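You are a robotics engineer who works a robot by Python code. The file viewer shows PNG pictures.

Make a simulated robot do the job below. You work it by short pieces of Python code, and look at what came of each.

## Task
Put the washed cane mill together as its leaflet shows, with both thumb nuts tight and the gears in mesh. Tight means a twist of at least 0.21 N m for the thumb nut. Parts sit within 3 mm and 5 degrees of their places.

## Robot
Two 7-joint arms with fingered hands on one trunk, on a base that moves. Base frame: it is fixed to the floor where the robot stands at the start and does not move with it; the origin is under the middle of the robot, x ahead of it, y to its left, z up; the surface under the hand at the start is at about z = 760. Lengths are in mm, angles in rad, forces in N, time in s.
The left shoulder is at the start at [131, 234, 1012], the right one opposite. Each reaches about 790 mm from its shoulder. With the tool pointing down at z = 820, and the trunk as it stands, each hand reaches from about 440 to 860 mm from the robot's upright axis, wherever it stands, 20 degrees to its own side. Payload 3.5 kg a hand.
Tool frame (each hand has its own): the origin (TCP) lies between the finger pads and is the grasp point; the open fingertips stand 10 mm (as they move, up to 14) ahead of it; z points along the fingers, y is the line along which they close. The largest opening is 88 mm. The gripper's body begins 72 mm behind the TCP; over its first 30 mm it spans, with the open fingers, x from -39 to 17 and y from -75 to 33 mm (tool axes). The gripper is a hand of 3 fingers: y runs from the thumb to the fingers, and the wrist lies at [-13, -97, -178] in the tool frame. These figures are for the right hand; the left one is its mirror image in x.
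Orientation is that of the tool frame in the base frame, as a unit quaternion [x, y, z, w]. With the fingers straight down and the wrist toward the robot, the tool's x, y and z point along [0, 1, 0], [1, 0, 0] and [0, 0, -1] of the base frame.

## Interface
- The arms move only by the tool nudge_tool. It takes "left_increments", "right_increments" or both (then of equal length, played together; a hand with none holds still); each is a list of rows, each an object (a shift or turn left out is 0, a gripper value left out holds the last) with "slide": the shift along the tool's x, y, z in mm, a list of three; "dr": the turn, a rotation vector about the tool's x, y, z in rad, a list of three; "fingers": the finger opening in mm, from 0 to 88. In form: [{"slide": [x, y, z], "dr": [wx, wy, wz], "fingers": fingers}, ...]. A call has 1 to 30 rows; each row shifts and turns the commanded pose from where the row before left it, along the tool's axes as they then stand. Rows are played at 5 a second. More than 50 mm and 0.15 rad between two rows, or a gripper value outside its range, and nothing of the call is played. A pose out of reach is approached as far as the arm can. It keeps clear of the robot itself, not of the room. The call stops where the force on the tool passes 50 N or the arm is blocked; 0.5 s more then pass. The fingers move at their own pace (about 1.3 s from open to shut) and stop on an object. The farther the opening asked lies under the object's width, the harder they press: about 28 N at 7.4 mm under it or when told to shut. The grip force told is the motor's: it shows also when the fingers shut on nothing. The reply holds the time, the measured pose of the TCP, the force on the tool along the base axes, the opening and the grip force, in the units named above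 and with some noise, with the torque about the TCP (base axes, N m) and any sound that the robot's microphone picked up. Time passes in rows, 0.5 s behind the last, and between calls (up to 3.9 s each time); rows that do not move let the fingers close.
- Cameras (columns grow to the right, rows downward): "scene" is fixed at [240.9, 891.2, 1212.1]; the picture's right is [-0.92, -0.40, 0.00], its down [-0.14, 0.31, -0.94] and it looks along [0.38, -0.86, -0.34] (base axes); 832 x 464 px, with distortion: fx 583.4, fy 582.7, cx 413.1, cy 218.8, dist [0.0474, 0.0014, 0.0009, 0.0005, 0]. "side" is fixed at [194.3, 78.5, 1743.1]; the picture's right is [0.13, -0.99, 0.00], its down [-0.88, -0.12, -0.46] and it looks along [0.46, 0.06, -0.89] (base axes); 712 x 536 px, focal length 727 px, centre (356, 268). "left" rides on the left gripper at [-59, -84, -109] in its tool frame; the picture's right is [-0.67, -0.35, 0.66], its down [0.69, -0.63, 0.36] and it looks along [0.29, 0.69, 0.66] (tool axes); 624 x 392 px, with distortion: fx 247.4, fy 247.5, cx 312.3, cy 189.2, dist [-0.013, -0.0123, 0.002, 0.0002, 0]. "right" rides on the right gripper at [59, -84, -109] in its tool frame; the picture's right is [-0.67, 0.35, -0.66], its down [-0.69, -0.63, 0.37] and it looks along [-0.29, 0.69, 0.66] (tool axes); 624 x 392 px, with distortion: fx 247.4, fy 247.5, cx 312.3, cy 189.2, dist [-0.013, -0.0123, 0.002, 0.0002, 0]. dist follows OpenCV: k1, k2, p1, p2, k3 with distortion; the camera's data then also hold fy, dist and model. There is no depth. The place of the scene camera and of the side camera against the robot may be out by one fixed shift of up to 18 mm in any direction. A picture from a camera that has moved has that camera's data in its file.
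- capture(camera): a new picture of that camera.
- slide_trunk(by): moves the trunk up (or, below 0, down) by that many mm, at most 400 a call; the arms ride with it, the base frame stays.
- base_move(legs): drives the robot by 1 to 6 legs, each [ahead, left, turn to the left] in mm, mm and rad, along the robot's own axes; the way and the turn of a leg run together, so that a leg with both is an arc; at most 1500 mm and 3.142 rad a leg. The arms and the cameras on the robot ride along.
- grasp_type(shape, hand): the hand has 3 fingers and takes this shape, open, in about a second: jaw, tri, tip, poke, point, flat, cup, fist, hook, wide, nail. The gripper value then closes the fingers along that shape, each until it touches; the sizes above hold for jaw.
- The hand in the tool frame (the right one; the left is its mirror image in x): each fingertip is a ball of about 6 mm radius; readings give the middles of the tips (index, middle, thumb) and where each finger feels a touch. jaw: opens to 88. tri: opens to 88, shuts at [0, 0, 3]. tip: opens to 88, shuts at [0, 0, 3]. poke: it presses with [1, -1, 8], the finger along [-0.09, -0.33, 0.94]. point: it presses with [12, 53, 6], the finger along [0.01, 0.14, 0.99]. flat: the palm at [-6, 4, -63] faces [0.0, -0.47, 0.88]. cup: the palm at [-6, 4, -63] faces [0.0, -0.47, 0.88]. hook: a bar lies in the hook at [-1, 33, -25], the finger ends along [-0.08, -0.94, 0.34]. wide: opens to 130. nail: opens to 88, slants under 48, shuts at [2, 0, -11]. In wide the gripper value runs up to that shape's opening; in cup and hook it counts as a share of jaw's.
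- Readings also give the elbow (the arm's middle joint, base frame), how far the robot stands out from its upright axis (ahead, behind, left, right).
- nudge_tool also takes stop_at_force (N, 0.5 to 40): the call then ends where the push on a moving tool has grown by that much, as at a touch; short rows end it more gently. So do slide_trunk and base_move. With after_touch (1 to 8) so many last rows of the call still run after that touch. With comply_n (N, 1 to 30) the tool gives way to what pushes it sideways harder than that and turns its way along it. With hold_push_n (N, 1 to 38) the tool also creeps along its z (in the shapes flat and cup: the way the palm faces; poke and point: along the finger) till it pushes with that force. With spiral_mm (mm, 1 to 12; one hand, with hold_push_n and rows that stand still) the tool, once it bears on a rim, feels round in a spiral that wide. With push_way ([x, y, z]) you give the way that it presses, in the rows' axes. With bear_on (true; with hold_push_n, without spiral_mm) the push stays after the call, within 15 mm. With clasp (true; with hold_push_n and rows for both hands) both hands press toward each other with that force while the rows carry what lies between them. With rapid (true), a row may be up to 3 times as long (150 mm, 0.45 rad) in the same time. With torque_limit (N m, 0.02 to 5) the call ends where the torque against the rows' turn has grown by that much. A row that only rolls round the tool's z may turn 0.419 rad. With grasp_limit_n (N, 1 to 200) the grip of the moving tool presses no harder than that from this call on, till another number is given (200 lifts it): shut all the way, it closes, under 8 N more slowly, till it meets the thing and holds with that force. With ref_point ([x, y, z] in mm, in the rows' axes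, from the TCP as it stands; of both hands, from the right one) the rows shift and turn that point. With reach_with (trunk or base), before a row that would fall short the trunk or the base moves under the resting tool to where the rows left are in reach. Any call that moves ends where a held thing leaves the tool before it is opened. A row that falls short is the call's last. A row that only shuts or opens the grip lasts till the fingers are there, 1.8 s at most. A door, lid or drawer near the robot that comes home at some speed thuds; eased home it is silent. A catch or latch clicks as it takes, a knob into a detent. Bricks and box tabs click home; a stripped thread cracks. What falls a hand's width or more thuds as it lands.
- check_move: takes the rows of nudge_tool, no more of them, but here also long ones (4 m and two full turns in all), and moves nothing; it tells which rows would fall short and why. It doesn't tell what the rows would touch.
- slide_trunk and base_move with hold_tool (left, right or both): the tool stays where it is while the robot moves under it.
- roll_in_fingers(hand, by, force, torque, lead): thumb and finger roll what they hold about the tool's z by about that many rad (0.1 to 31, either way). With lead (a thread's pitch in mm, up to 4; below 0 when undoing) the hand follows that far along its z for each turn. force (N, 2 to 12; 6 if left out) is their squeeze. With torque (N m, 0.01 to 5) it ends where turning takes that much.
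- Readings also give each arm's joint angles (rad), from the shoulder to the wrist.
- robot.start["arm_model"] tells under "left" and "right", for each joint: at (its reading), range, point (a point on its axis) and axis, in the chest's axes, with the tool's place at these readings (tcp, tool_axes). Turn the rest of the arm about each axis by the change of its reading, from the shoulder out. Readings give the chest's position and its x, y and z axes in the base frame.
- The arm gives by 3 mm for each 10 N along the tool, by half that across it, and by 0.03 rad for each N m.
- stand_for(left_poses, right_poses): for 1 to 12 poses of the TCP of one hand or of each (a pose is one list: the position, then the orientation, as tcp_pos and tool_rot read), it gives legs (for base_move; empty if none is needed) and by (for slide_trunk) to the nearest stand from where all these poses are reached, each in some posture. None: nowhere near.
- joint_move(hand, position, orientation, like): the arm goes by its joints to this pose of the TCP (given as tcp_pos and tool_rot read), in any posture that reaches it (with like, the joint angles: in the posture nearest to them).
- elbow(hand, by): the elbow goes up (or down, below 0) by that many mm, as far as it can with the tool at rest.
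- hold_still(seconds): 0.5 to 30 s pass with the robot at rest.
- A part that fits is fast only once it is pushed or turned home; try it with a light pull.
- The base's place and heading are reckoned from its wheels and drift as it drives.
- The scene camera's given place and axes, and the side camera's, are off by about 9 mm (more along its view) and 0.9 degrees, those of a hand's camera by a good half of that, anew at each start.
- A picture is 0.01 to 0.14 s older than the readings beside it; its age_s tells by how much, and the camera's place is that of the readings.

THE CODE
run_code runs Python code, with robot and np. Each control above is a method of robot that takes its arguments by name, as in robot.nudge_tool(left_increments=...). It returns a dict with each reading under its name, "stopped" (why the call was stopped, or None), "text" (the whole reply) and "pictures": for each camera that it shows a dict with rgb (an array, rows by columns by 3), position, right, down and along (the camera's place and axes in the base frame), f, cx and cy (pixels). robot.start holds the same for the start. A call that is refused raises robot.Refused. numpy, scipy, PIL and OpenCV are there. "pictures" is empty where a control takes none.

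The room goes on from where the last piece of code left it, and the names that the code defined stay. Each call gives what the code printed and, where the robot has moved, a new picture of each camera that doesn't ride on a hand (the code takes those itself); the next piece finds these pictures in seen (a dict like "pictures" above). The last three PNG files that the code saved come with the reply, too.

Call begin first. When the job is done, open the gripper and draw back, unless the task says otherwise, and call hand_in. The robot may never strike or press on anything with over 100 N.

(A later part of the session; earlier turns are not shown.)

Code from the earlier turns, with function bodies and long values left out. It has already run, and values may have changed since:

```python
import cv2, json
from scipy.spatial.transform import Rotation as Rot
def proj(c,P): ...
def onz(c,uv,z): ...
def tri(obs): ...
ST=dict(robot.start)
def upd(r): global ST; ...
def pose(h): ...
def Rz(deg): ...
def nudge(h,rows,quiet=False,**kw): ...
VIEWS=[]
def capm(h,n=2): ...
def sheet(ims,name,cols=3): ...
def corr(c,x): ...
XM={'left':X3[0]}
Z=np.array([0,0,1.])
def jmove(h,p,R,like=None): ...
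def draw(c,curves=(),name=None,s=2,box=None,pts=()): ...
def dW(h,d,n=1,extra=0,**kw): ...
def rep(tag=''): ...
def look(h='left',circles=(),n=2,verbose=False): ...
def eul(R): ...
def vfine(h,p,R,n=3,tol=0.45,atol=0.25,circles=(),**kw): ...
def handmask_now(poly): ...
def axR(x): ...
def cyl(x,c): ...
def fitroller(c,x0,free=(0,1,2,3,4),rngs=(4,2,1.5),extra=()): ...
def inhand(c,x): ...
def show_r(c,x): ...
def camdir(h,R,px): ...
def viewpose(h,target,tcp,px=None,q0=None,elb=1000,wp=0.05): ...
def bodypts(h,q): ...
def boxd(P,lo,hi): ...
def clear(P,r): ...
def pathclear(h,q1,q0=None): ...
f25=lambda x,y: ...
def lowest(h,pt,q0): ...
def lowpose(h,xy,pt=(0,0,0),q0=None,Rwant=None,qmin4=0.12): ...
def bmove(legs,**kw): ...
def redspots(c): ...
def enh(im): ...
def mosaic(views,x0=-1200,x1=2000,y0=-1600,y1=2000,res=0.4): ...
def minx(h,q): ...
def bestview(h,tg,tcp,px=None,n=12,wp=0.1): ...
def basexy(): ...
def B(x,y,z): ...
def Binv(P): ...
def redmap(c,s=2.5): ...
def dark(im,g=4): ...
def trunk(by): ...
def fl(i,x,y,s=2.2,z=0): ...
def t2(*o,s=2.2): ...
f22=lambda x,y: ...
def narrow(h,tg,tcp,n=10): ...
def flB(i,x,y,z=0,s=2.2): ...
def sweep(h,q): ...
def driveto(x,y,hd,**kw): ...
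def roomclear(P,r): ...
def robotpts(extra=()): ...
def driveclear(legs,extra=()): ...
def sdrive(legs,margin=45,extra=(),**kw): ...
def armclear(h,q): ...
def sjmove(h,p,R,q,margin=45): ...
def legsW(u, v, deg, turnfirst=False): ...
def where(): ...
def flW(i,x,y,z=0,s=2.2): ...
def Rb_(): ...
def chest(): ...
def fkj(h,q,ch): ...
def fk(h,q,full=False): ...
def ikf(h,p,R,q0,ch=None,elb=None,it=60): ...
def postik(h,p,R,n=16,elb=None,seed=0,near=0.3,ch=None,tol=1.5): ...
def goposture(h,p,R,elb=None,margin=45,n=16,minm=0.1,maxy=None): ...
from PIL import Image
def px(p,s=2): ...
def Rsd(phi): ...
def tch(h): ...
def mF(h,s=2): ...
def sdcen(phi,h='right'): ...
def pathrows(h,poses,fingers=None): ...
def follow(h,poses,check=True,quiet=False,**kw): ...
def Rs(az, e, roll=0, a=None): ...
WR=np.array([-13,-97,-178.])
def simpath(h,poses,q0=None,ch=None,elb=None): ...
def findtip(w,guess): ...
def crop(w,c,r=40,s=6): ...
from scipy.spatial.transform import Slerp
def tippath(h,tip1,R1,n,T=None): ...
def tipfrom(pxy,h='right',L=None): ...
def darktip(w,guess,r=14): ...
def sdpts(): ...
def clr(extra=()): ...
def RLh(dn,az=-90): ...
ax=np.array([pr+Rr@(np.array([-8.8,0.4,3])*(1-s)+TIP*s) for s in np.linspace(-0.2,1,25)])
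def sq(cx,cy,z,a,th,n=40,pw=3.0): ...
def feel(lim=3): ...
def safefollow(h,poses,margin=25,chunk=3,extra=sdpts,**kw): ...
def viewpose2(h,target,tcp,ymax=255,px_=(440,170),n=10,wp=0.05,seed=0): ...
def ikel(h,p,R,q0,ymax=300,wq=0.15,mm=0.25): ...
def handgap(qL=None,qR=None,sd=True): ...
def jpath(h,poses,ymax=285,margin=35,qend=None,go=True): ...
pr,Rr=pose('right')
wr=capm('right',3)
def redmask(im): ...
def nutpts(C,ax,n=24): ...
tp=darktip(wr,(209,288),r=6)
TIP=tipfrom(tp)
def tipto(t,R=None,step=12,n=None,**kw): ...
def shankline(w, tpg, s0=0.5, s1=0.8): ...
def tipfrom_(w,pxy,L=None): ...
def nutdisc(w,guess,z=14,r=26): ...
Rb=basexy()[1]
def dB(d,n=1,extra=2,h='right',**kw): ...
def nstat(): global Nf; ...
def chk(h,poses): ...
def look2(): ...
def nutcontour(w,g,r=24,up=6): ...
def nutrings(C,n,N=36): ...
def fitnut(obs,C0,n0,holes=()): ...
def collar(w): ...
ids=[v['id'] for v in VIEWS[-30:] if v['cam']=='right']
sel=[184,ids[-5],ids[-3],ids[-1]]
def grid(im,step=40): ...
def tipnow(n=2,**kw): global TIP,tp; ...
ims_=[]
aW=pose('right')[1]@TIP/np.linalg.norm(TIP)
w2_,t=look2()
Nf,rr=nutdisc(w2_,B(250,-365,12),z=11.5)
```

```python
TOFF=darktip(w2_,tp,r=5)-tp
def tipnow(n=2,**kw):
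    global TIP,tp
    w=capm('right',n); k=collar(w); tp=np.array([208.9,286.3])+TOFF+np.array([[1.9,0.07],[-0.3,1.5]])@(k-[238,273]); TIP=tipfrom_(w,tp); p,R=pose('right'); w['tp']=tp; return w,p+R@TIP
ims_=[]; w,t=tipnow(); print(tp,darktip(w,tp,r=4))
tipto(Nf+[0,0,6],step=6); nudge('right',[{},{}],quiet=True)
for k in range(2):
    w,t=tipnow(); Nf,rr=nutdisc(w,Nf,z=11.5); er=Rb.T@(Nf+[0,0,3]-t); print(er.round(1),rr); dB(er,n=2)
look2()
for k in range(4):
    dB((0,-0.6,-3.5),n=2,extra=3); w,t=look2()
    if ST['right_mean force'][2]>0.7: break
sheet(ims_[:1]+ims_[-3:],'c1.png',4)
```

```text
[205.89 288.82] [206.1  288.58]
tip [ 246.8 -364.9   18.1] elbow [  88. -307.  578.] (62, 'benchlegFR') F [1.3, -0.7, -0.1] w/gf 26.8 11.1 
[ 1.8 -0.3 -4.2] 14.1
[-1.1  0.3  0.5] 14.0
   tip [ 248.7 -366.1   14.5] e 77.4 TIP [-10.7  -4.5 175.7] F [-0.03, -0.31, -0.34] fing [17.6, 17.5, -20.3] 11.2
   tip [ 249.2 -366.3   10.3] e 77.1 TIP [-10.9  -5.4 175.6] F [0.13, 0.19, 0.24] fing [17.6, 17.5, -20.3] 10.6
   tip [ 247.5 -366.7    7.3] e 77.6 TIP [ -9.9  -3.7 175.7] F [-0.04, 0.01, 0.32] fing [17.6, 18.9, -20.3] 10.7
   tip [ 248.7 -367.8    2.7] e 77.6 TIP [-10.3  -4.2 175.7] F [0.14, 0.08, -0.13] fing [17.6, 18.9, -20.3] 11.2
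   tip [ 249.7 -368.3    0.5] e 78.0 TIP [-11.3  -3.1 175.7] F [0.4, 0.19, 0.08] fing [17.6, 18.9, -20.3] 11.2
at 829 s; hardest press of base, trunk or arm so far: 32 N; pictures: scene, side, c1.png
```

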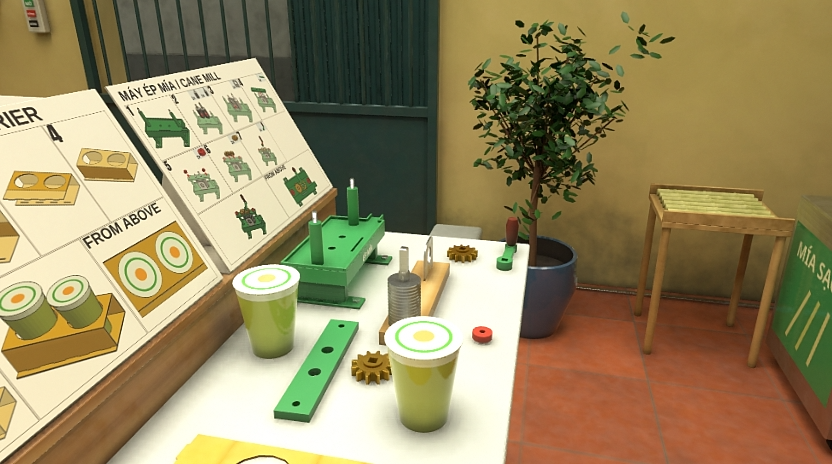

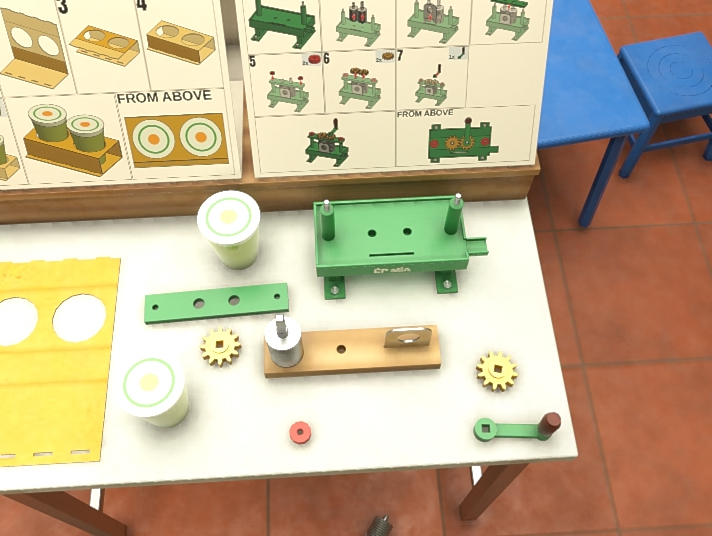

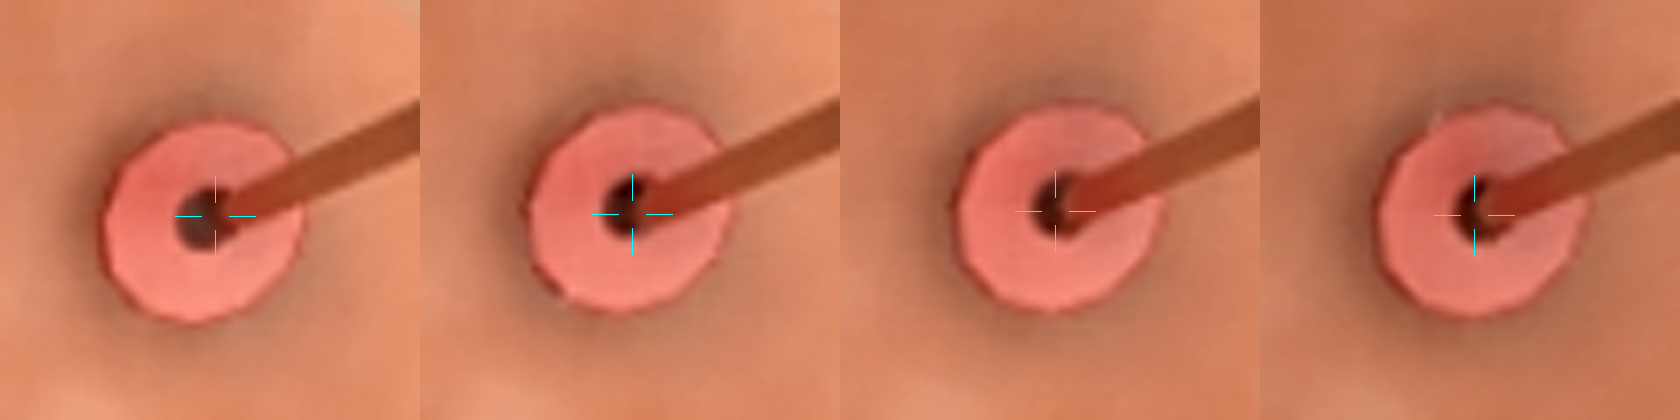

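```python
ims_=[]; lims=[]
def lookL():
    wl=capm('left',4); p,R=pose('right'); u=proj(corr(wl,XM['left']),p+R@TIP*0.8)[0]; lims.append(crop(wl,u,30,7)); return wl
for az,e_,tb,zz in((-82,70,(270,-420),2),(-70,62,(300,-485),2)):
    r=tipto(B(*tb,zz),Rs(az,e_,0),n=12); nudge('right',[{},{}],quiet=True); w,t=look2()
    if clr()[0]<40: upd(robot.elbow(hand='right',by=-15))
lookL()
hd=Rb@Rz(-70)@np.array([1,0,0.]); T0=B(300,-485,0)
for e_,zz in((55,1.5),(48,2),(42,2.5),(37,3)):
    R=Rs(-70,e_,0); p0=tippath('right',T0+[0,0,zz]-hd*8,R,5)
    p0+=[(T0+[0,0,zz]+hd*s-R@TIP,R) for s in(-4,0,3,0,-4,-8,-4,0)]
    r=follow('right',p0,quiet=True); nudge('right',[{},{},{}],quiet=True); w,t=look2(); print(Binv(ST['right_elbow']).round(0)); lookL()
sheet(ims_[-4:]+lims[-4:],'c1.png',4)
```

```text
tip [ 269.7 -418.5    4.3] elbow [ 104. -316.  577.] (60, 'benchlegFR') F [2.5, -0.5, 11.0] w/gf 26.3 14.8 
   tip [ 257.9 -376.9   -5. ] e 84.4 TIP [ -5.3  40.6 171.1] F [2.5, 0.02, 10.79] fing [15.4, 17.6, -21.6] 14.1
tip [ 297.4 -485.    -1.8] elbow [  98. -310.  578.] (60, 'benchlegFR') F [0.0, 0.5, 0.0] w/gf 26.7 10.8 
   tip [ 299.1 -492.9    2.8] e 58.9 TIP [ -4.2  31.5 173.1] F [0.48, 0.06, -0.29] fing [17.7, 20.7, -19.8] 11.0
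   tip [ 300.8 -488.9    4.7] e 53.5 TIP [ -1.9  28.6 173.6] F [0.09, 0.21, 0.1] fing [17.7, 20.7, -19.8] 10.5
[  97. -306.  575.]
   tip [ 301.4 -482.7    2.7] e 48.4 TIP [ -4.2  28.4 173.6] F [-0.17, 0.32, -0.07] fing [18.8, 18.4, -19.9] 11.6
[ 100. -290.  572.]
   tip [ 305.6 -486.8    4.8] e 40.9 TIP [ -8.6  26.  173.9] F [0.27, 0.09, -0.21] fing [15.8, 19.7, -19.2] 14.1
[ 124. -267.  561.]
   tip [ 303.4 -487.     5.6] e 35.5 TIP [-10.4  20.9 174.5] F [0.24, 0.07, -0.05] fing [15.8, 19.7, -18.8] 9.8
[ 164. -246.  563.]
at 852 s; hardest press of base, trunk or arm so far: 32 N; pictures: scene, side, c1.png
```

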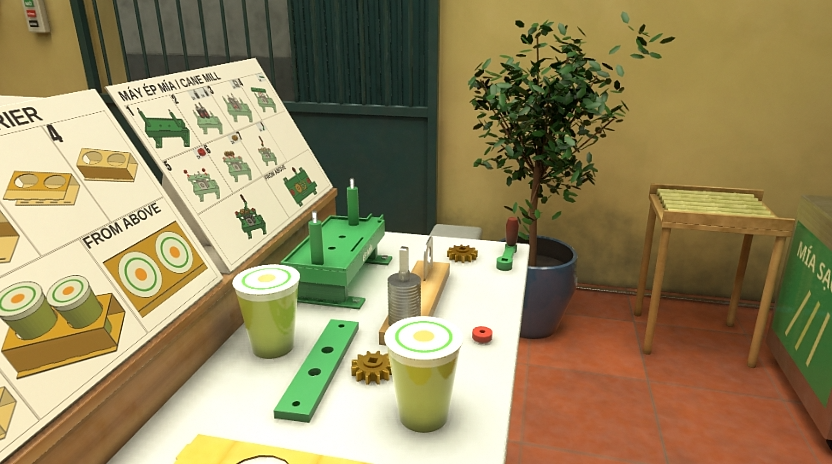

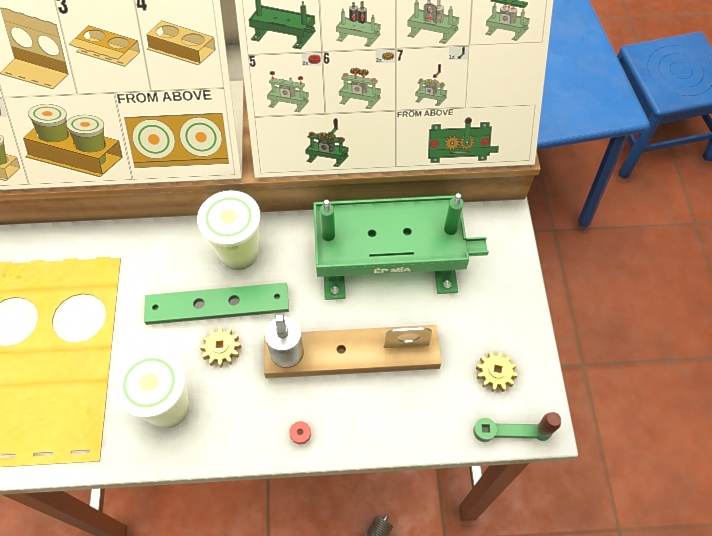

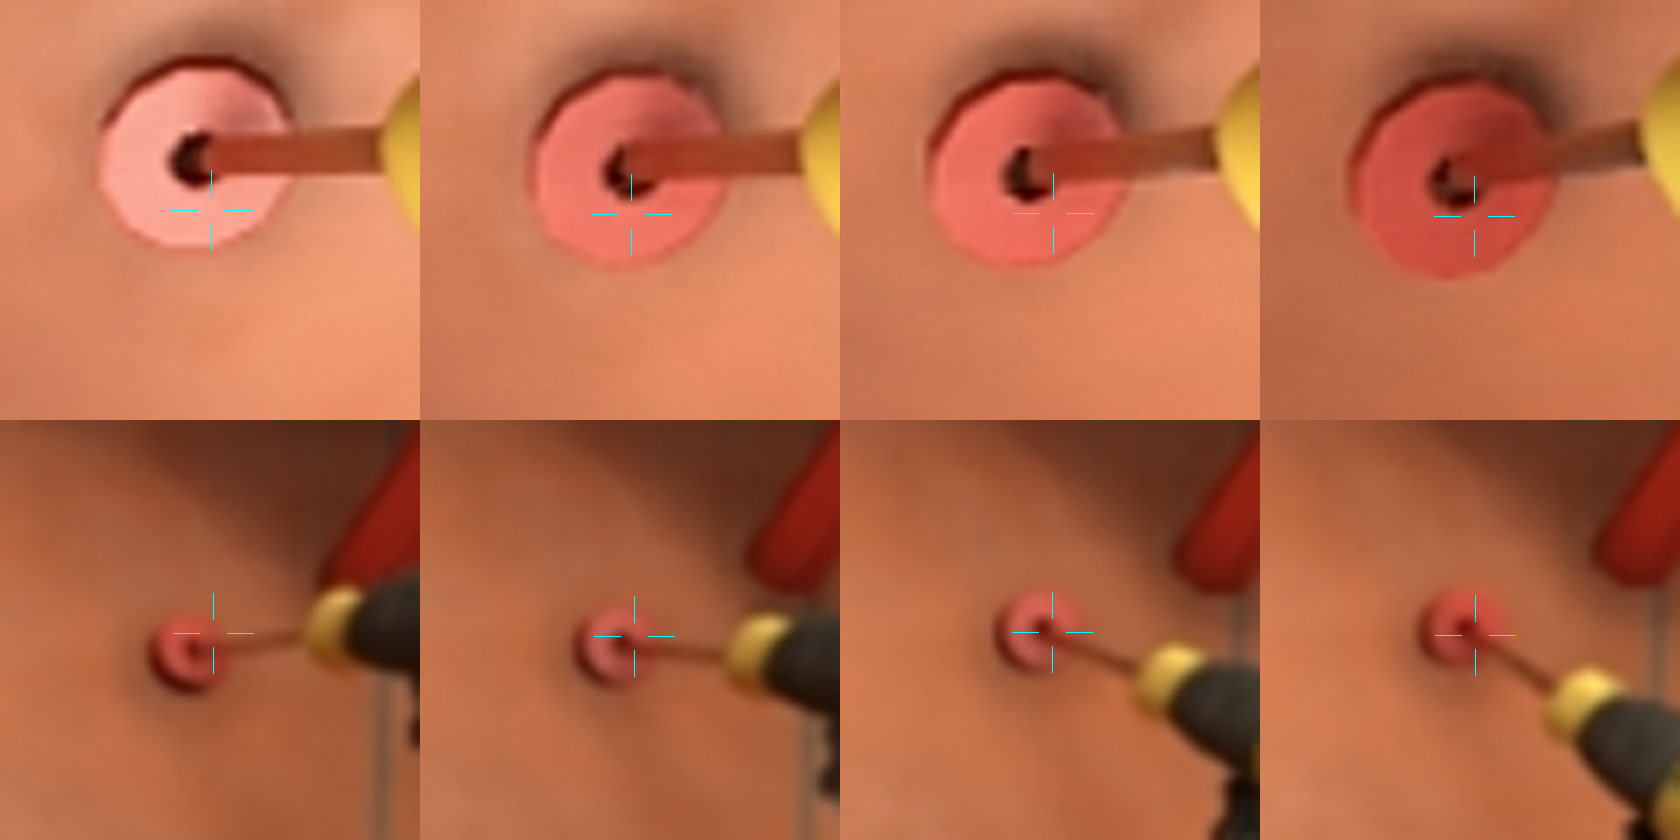

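```python
tch('right'); print(ST['right_joint angles'],Binv(pose('right')[0]))
w=capm('right',4); wl=capm('left',4); p,R=pose('right')
u=proj(corr(wl,XM['left']),p+R@TIP*0.5)[0]; bx=(int(u[0])-45,int(u[1])-40,int(u[0])+55,int(u[1])+50); print(bx)
Image.fromarray(grid(cv2.resize(enh(w['rgb'][185:315,175:365]),None,fx=8,fy=8,interpolation=cv2.INTER_CUBIC),80)).save('c1.png')
Image.fromarray(grid(cv2.resize(enh(wl['rgb'][bx[1]:bx[3],bx[0]:bx[2]]),None,fx=10,fy=10,interpolation=cv2.INTER_CUBIC),100)).save('c2.png')
```

```text
tips [[4.5, 15.8, 2.8], [-10.1, 19.7, 3.2], [-0.2, -18.8, 2.0]] touch [[2.0, 14.6, 4.7], [-9.1, 16.6, 2.6], [-1.1, -14.9, 1.7]] meanF [0.24, 0.07, -0.05] w 25.1 gf 9.8
[0.45, 0.082, -0.066, 0.438, -0.82, -0.564, -0.641] [ 252.1  -353.16  107.8 ]
(385, 126, 485, 216)
at 852 s; hardest press of base, trunk or arm so far: 32 N; pictures: c1.png, c2.png
```

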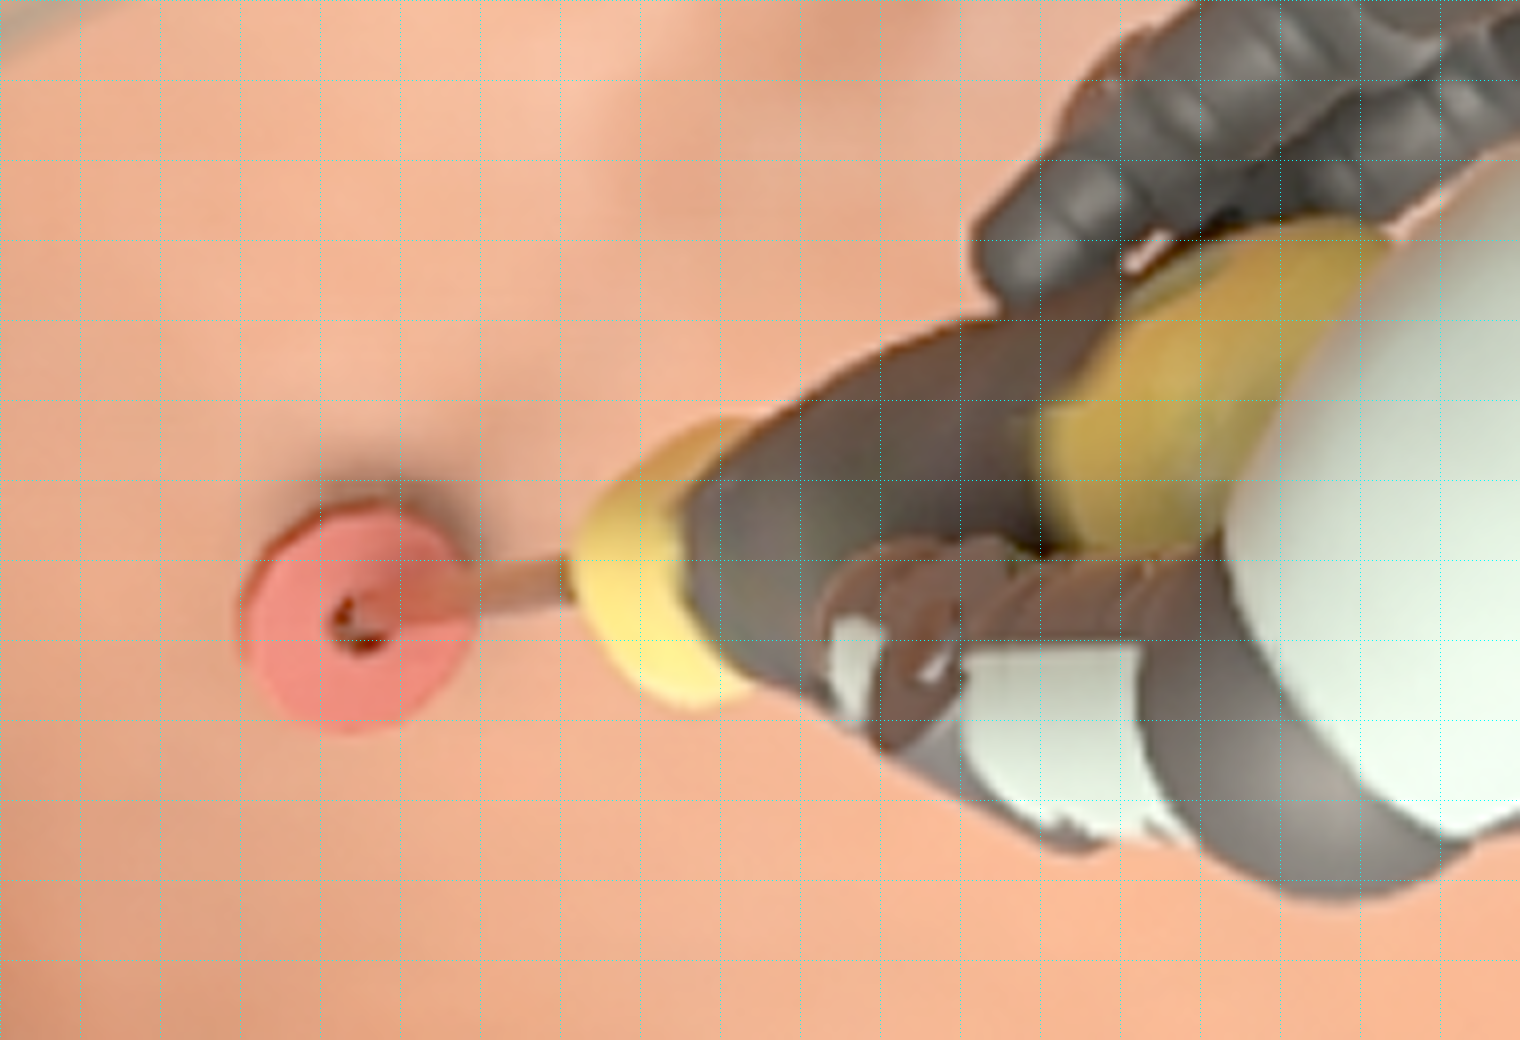

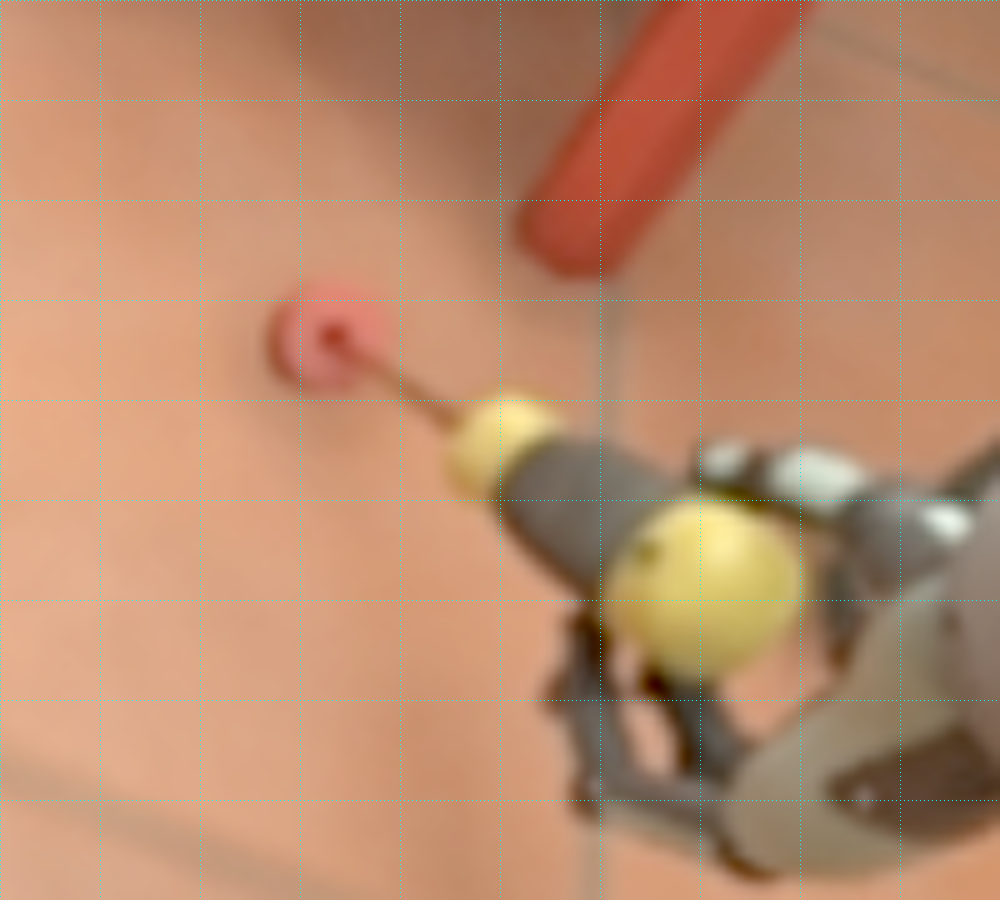

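```python
def swing(deg,n=6,extra=2,up=0,az=None,**kw):
    # raise the tip by turning about a level axis through the wrist
    p,R=pose('right'); wp=p+R@WR; a=R@TIP; ax=np.cross(a,Z); ax/=np.linalg.norm(ax); ps=[]
    for s in np.linspace(0,1,n+1)[1:]:
        Q=Rot.from_rotvec(ax*np.radians(deg*s)).as_matrix(); ps.append((wp+[0,0,up*s]+Q@(p-wp),Q@R))
    r=follow('right',ps+[ps[-1]]*0,quiet=True,**kw)
    if extra: nudge('right',[{}]*extra,quiet=True)
    return r
ims_=[crop(w,(220,262),36,6)]; lims=[crop(wl,(421,162),24,9)]
for d_ in(1.5,1.5,3):
    swing(d_,n=3); w=capm('right',2); wl=capm('left',4); ims_.append(crop(w,(220,262),36,6)); lims.append(crop(wl,(421,162),24,9)); p,R=pose('right'); print(Binv(p+R@TIP).round(1),ST['right_mean force'],[f[1] for f in ST['right_fingertips']],ST['right_finger_force'])
sheet(ims_+lims,'c1.png',4)
```

```text
[ 305.5 -492.4   13.3] [0.03, -0.26, -0.03] [15.8, 19.7, -18.8] 9.2
[ 307.5 -499.3   19.7] [-0.13, -0.15, -0.03] [15.8, 19.7, -18.4] 9.6
[ 311.9 -511.2   33. ] [0.06, 0.09, -0.34] [15.8, 19.7, -18.4] 9.5
at 856 s; hardest press of base, trunk or arm so far: 32 N; pictures: scene, side, c1.png
```

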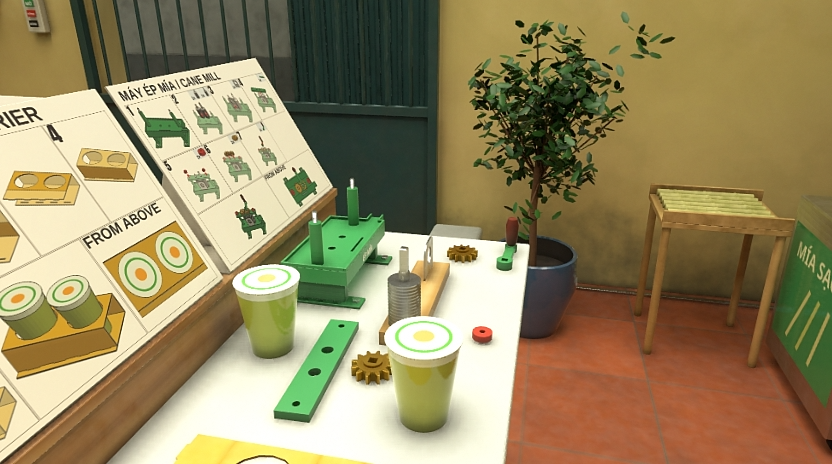

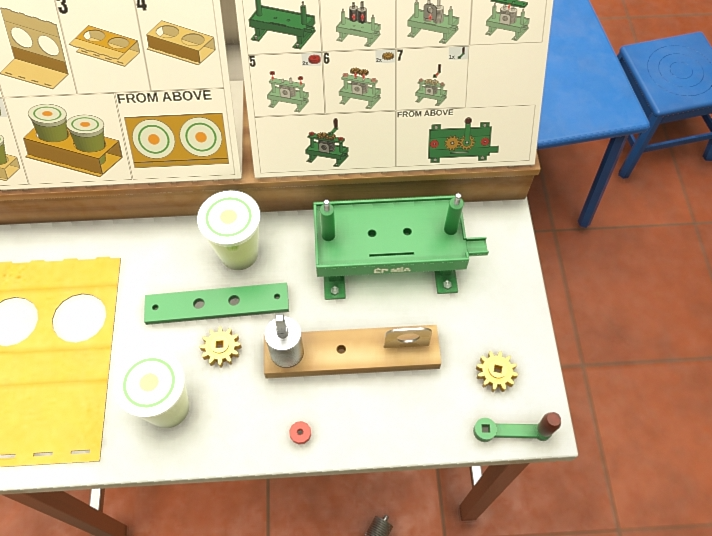

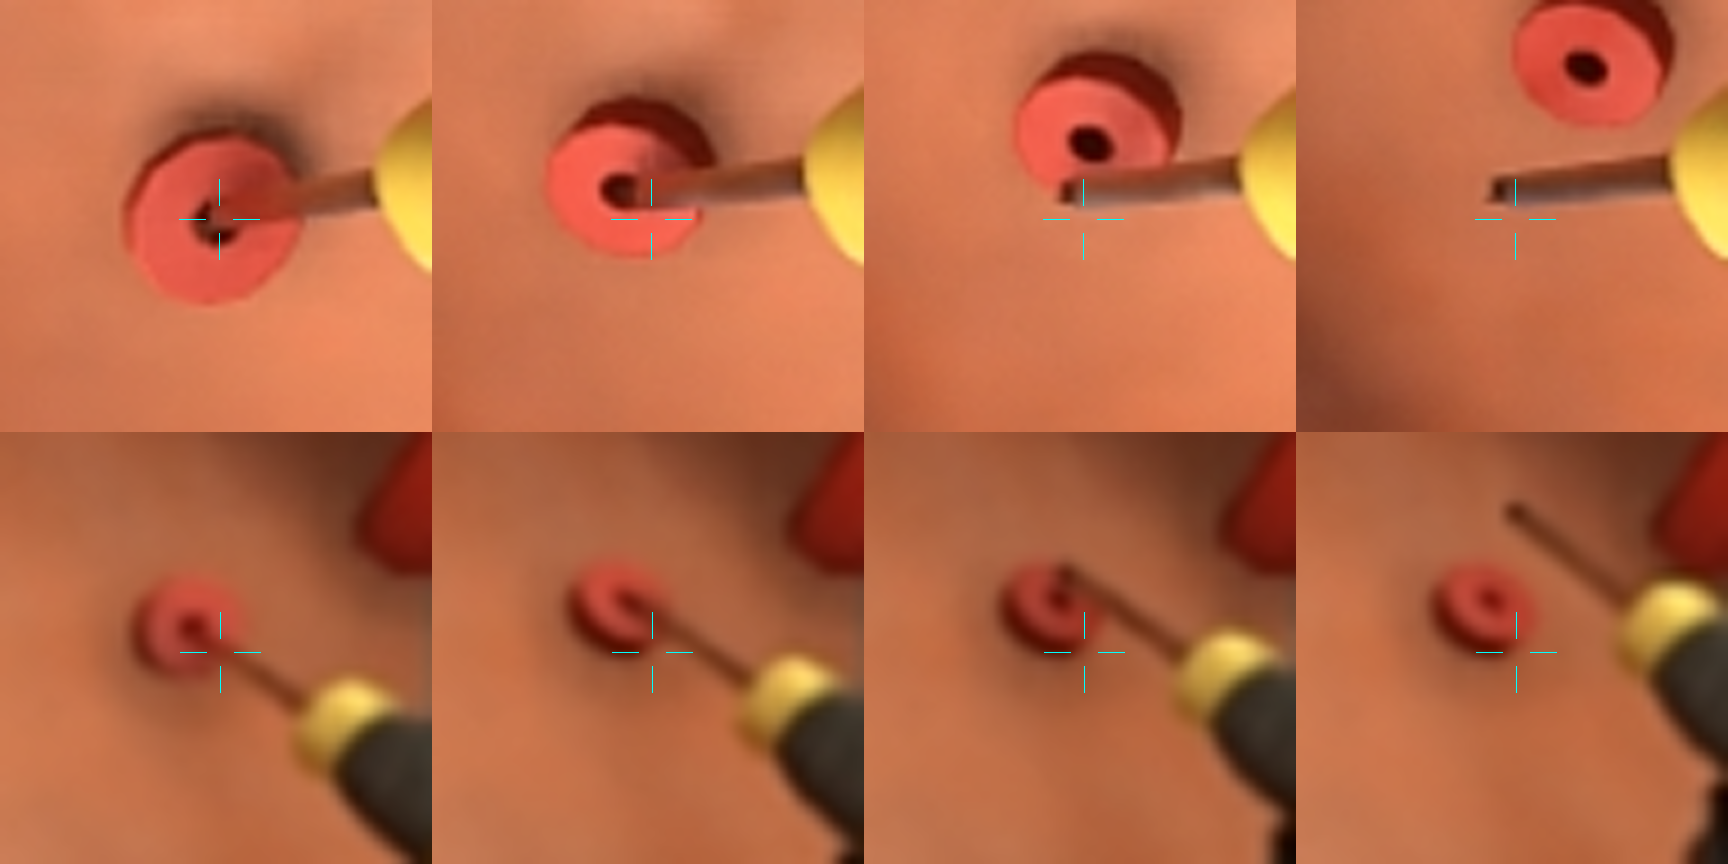

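```python
tp=darktip(w,(217,257.2),r=4); P,e=tri([(corr(w,XM['right']),tp),(corr(wl,XM['left']),(421,146.3))]); p,R=pose('right'); print(tp,R.T@(P-p),np.linalg.norm(P-p),e)
LSD=float(np.linalg.norm(P-p)); LSD=min(176,max(166,LSD)); TIP=tipfrom_(w,tp); print(TIP)
Nf=onz(corr(w,XM['right']),(220+(1585-1515)/6,262+(68-219)/6),11.5); print('nut',Binv(Nf))
ps=tippath('right',B(330,-430,90),Rs(-80,60,0),2)
q_=jpath('right',ps,qend=[0.24,0.1,0.19,1.4,0.58,-1.37,-1.33],ymax=280)
ps=tippath('right',B(425,-165,255),Rs(-80,90,0),3)
q_=jpath('right',ps,ymax=280,go=False); print(Binv(pose('left')[0]))
```

```text
[218.06 257.05] [  0.37  24.6  165.31] 167.12557023747044 [0.7, 0.7]
[  0.4   23.88 165.38]
nut [ 291.94 -492.71   11.5 ]
  wp 0 [ 0.17  0.15 -0.06  1.23  0.02 -0.98 -1.23] 0.0 [  81. -280.  574.] 92 bench gap 248
  wp 1 [ 0.15  0.13  0.14  1.53  0.53 -1.35 -1.47] 0.0 [  74. -280.  576.] 92 bench gap 255
right t 858.7 B [ 316. -348.  235.] elbow [  71. -301.  582.] q [0.131, 0.216, 0.051, 1.538, 0.574, -1.332, -1.381] w 24.3 gf 8.3
  wp 0 [ 0.18  0.14  0.09  1.78  0.83 -1.75 -1.23] 0.0 [  86. -280.  575.] 73 bench gap 202
  wp 1 [ 0.3   0.1   0.09  1.91  1.13 -2.11 -0.96] 0.0 [ 120. -263.  565.] 92 bench gap 147
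  wp 2 [ 0.45  0.12  0.05  1.95  1.46 -2.33 -0.63] 0.0 [ 168. -261.  561.] 107 bench gap 110
[479.96 -20.39 330.4 ]
at 859 s; hardest press of base, trunk or arm so far: 32 N; pictures: scene, side
```

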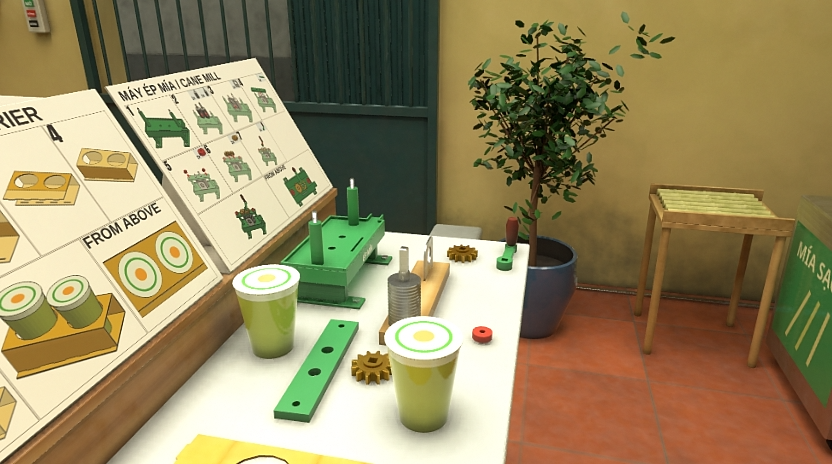

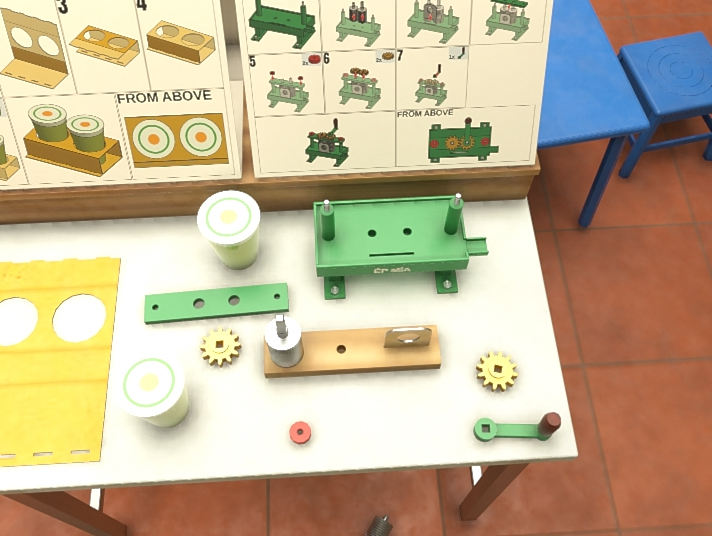

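```python
Rb=basexy()[1]; g0=B(425,-165,392); RL=RLh(12,-80); pre=g0-RL[:,2]*72
qL,er,el=ikel('left',pre,RL,np.array([0.5,0.15,-0.9,1.3,1.0,0.5,0.4]),ymax=255); print(qL,er,el,armclear('left',qL))
q0=np.array(ST['left_joint angles']); print([round(handgap(q0+(qL-q0)*t)) for t in np.linspace(0,1,7)],[round(Binv(fk('left',q0+(qL-q0)*t,True)[2][3])[1]) for t in np.linspace(0,1,5)])
print(ikel('left',g0,RL,qL,ymax=255))
if er<1 and el[1]<275:
    jmove('left',pre,RL,qL); print(Binv(ST['left_elbow']),ST['stands out'])
    ps=tippath('right',g0-[0,0,LSD-36],Rs(-80,90,0),3); q_=jpath('right',ps,ymax=280); tch('right')
wl=capm('left',3); wr=capm('right',3); pr,Rr=pose('right'); tp=darktip(wr,tp,r=8); TIP=tipfrom_(wr,tp); print(TIP)
G0=np.array([-4,0,3.]); ax=np.array([pr+Rr@(G0*(1-s)+TIP*s) for s in np.linspace(-0.2,1,25)])
draw(corr(wl,XM['left']),[ax,[g0]],'c1.png'); draw(corr(wr,XM['right']),[ax,[g0]],'c2.png')
```

```text
[ 0.33  0.13 -0.73  1.41  0.34  0.28  0.91] 0.0 [122. 255. 565.] (np.float64(46.27386428973796), 'scooter')
[257, 256, 238, 212, 185, 159, 146] [244, 250, 254, 256, 255]
(array([ 0.52, -0.01, -0.84,  1.12,  0.64,  0.44,  0.59]), 0.0, array([171., 203., 563.]))
Traceback (most recent call last):
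  File "code145", line 6, in <module>
    jmove('left',pre,RL,qL); print(Binv(ST['left_elbow']),ST['stands out'])
    ~~~~~^^^^^^^^^^^^^^^^^^
  File "code18", line 13, in jmove
    r=upd(robot.joint_move(hand=h,position=[float(x) for x in p],orientation=[float(x) for x in Rot.from_matrix(R).as_quat()],**kw)); brief(h); print('   q',ST[h+'_joint angles'],'elbow',ST[h+'_elbow']); return r
          ~~~~~~~~~~~~~~~~^^^^^^^^^^^^^^^^^^^^^^^^^^^^^^^^^^^^^^^^^^^^^^^^^^^^^^^^^^^^^^^^^^^^^^^^^^^^^^^^^^^^^^^^^^^^^^^^^^^^^^^^^
Refused: it found no way there; nothing moved
at 859 s; hardest press of base, trunk or arm so far: 32 N; pictures: scene, side
```

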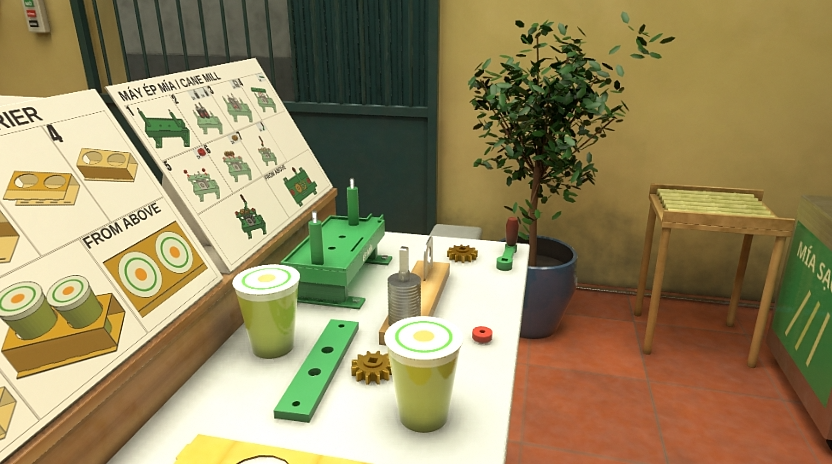

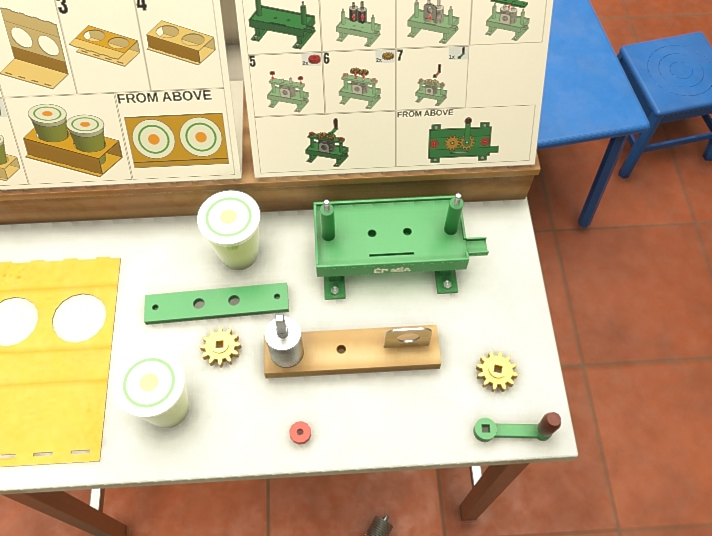

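```python
def posepath(h,p1,R1,n):
    p,R=pose(h); S=Slerp([0,1],Rot.from_matrix([R,R1])); return [(p+(np.array(p1)-p)*s,S(s).as_matrix()) for s in np.linspace(0,1,n+1)[1:]]
g0=B(440,-160,400); pre=g0-RL[:,2]*66
try:
    q_=jpath('left',posepath('left',pre,RL,3),ymax=268,margin=20,qend=[0.5,0.2,-0.85,1.35,0.6,0.35,0.7])
except robot.Refused as e: print(e); q_=None
print(ST['stands out'],Binv(ST['left_elbow']))
if q_:
    ps=tippath('right',g0-[0,0,LSD-36],Rs(-80,90,0),3); q_=jpath('right',ps,ymax=280); tch('right')
wl=capm('left',3); wr=capm('right',3); pr,Rr=pose('right'); tp=darktip(wr,tp,r=8); TIP=tipfrom_(wr,tp); print(TIP)
G0=np.array([-4,0,3.]); ax=np.array([pr+Rr@(G0*(1-s)+TIP*s) for s in np.linspace(-0.2,1,25)])
draw(corr(wl,XM['left']),[ax,[g0]],'c1.png'); draw(corr(wr,XM['right']),[ax,[g0]],'c2.png')
```

```text
wp 0 [ 0.71  0.22 -0.47  1.21  1.57 -0.96  0.14] 0.0 [248. 268. 572.] 34 scooter gap 240
  wp 1 [ 0.47  0.18 -0.52  1.41  1.57 -0.49 -0.02] 0.0 [172. 268. 562.] 34 scooter gap 196
  wp 2 [ 0.4   0.17 -0.77  1.43  0.64  0.28  0.69] 0.0 [142. 264. 563.] 35 scooter gap 148
left t 862.4 B [429. -96. 414.] elbow [141. 269. 559.] q [0.396, 0.178, -0.778, 1.442, 0.686, 0.272, 0.649] w 60.6 gf 0.0
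[484.0, 252.0, 337.0, 377.0] [141.46 268.7  559.4 ]
  wp 0 [ 0.2   0.14  0.09  1.78  0.84 -1.77 -1.21] 0.0 [  89. -280.  573.] 73 bench gap 105
  wp 1 [ 0.33  0.1   0.09  1.91  1.16 -2.16 -0.91] 0.0 [ 130. -262.  564.] 92 bench gap 32
  wp 2 [ 0.51  0.12  0.05  1.94  1.52 -2.4  -0.55] 0.0 [ 186. -259.  562.] 108 bench gap -12
REJECT
   tips [[5.2, 15.6, 2.4], [-9.3, 19.6, 3.1], [-0.1, -18.7, 1.9]] touch [[1.2, 14.1, 4.1], [-8.1, 16.7, 4.0], [-1.0, -15.3, 2.2]] meanF [0.06, 0.09, -0.34] w 24.4 gf 3.4
[  8.55  22.42 165.31]
at 862 s; hardest press of base, trunk or arm so far: 32 N; pictures: scene, side, c1.png, c2.png
```

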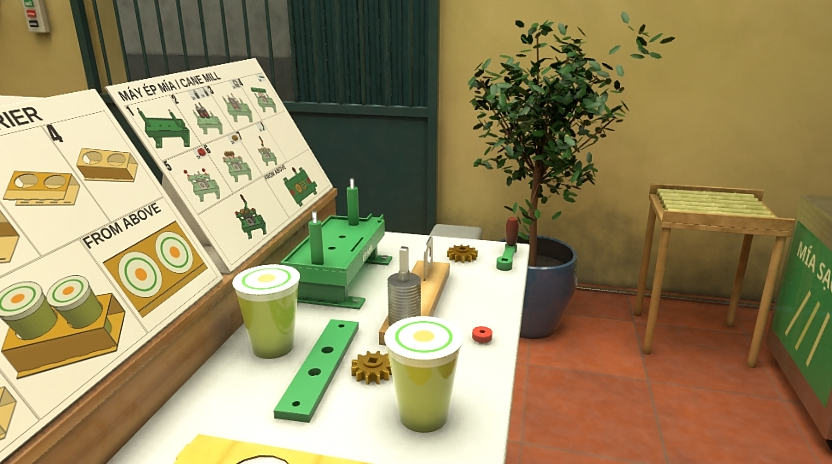

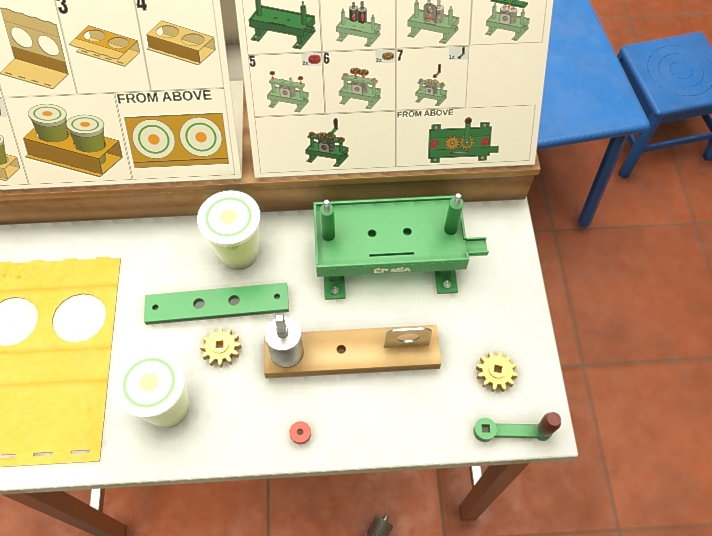

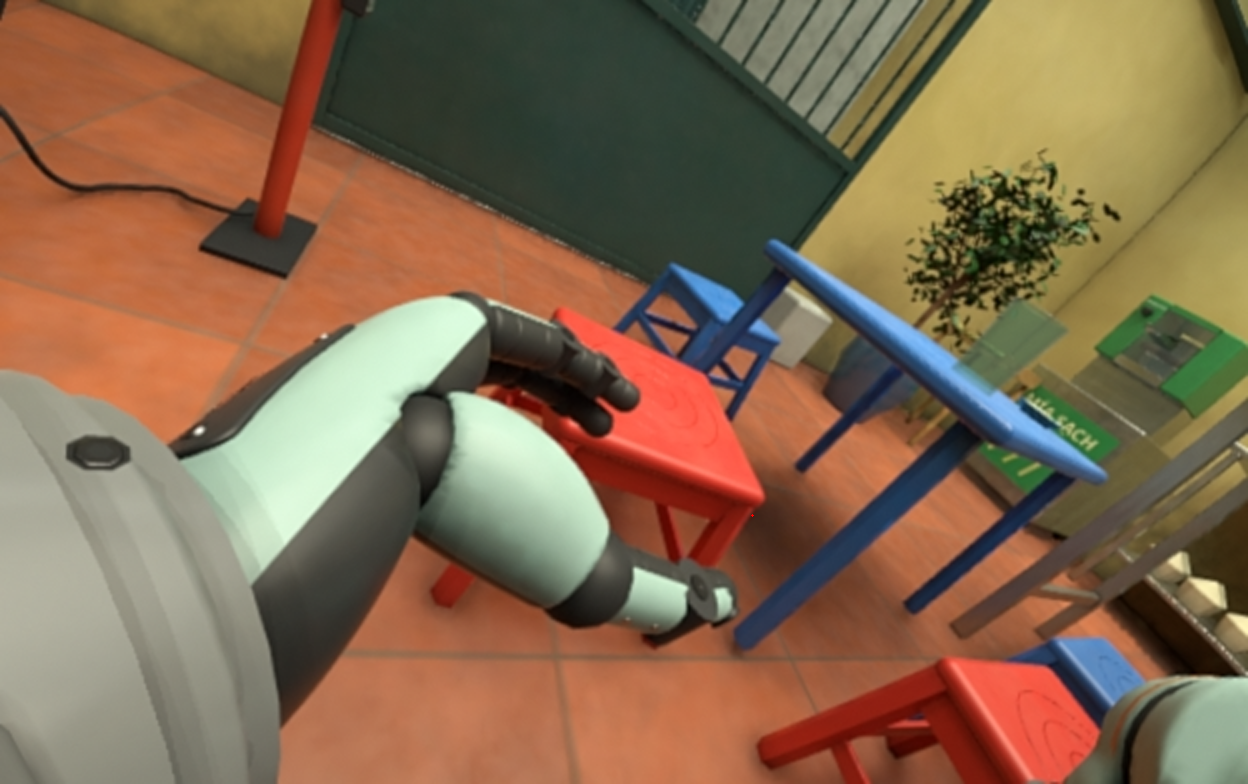

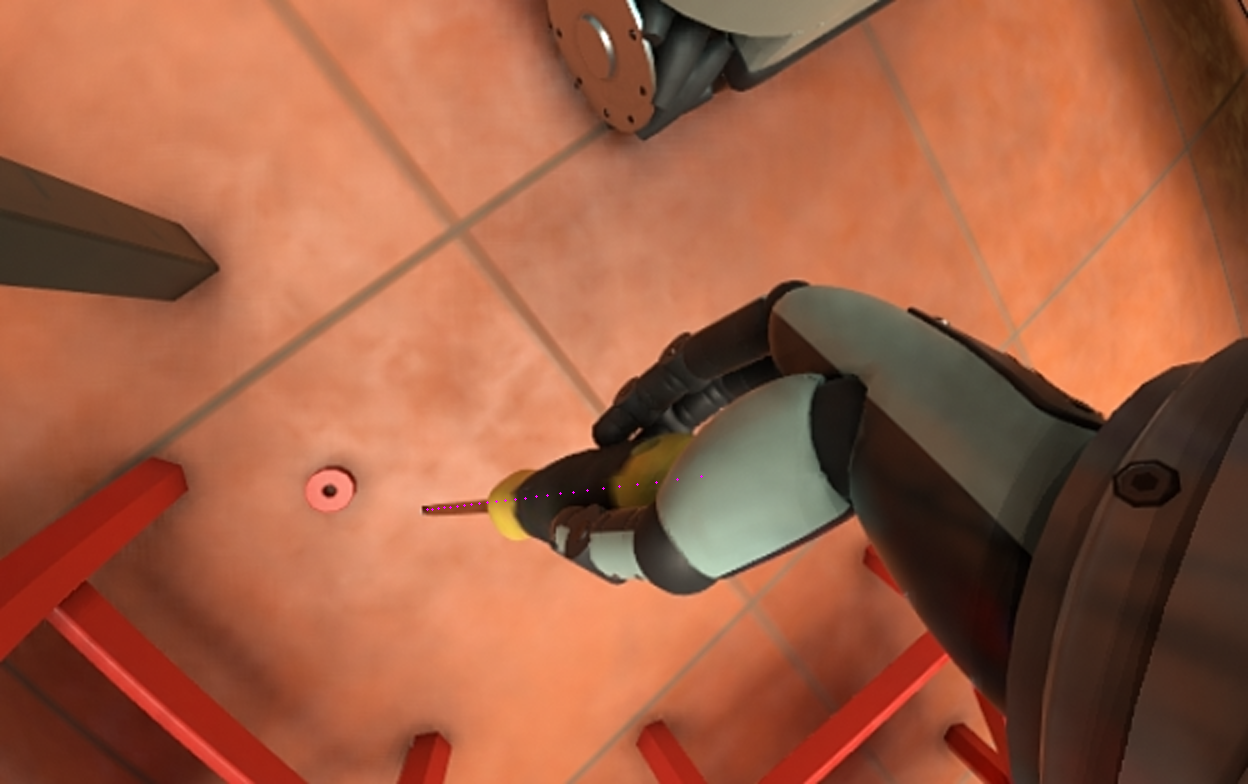

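```python
nudge('right',[{'fingers':0},{},{}],grasp_limit_n=10,quiet=True); tch('right')
def bodypts(h,q):
    p,R,ps=fk(h,q,True); s=-1 if h=='left' else 1; hw=ST[h+'_grip_width']/2+6
    pts=[(p+R@np.array(v)*1.0,r) for v,r in [((0,hw,0),15),((0,-hw,0),12),((0,0,0),12),((0,35,-45),25),((0,-35,-55),28),((0,-20,-90),35),((-13*s,-60,-135),50),((59*s,-84,-109),22)]]
    for a,b_,r in((ps[3],ps[5],55),(ps[1],ps[3],62)):
        pts+=[(a+(b_-a)*t,r) for t in np.linspace(0,1,6)]
    return pts
ps=tippath('right',g0+Rb@[0,-12,0]-[0,0,LSD-36],Rs(-80,90,0),3); q_=jpath('right',ps,ymax=280); tch('right')
wl=capm('left',3); wr=capm('right',3); pr,Rr=pose('right'); tp=darktip(wr,tp,r=8); TIP=tipfrom_(wr,tp); print(TIP)
G0=np.array([-8,0,3.]); ax=np.array([pr+Rr@(G0*(1-s)+TIP*s) for s in np.linspace(-0.2,1,25)])
draw(corr(wl,XM['left']),[ax,[g0]],'c1.png'); draw(corr(wr,XM['right']),[ax,[g0]],'c2.png')
```

```text
tips [[4.8, 15.0, 2.3], [-9.3, 19.6, 3.1], [1.1, -18.5, 1.7]] touch [[1.7, 12.6, 2.7], [-8.8, 16.1, 3.9], [-0.8, -14.9, 2.1]] meanF [-0.42, -0.26, 0.13] w 24.4 gf 7.3
  wp 0 [ 0.19  0.14  0.1   1.79  0.84 -1.76 -1.24] 0.0 [  86. -280.  574.] 69 bench gap 117
  wp 1 [ 0.31  0.12  0.1   1.93  1.17 -2.12 -0.96] 0.0 [ 124. -269.  565.] 88 bench gap 44
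  wp 2 [ 0.48  0.15  0.07  1.96  1.51 -2.33 -0.64] 0.0 [ 177. -270.  562.] 98 bench gap 32
right t 866.2 B [ 440. -174.  437.] elbow [ 177. -286.  567.] q [0.468, 0.216, 0.023, 1.983, 1.527, -2.269, -0.611] w 23.2 gf 7.1
   tips [[4.8, 15.0, 2.3], [-10.0, 20.1, 2.5], [-0.4, -18.2, 2.5]] touch [[0.7, 12.9, 4.4], [-8.6, 17.1, 5.1], [-0.8, -14.8, 2.1]] meanF [-0.42, -0.26, 0.13] w 23.2 gf 7.1
[  6.24  20.09 165.74]
at 866 s; hardest press of base, trunk or arm so far: 32 N; pictures: scene, side, c1.png, c2.png
```

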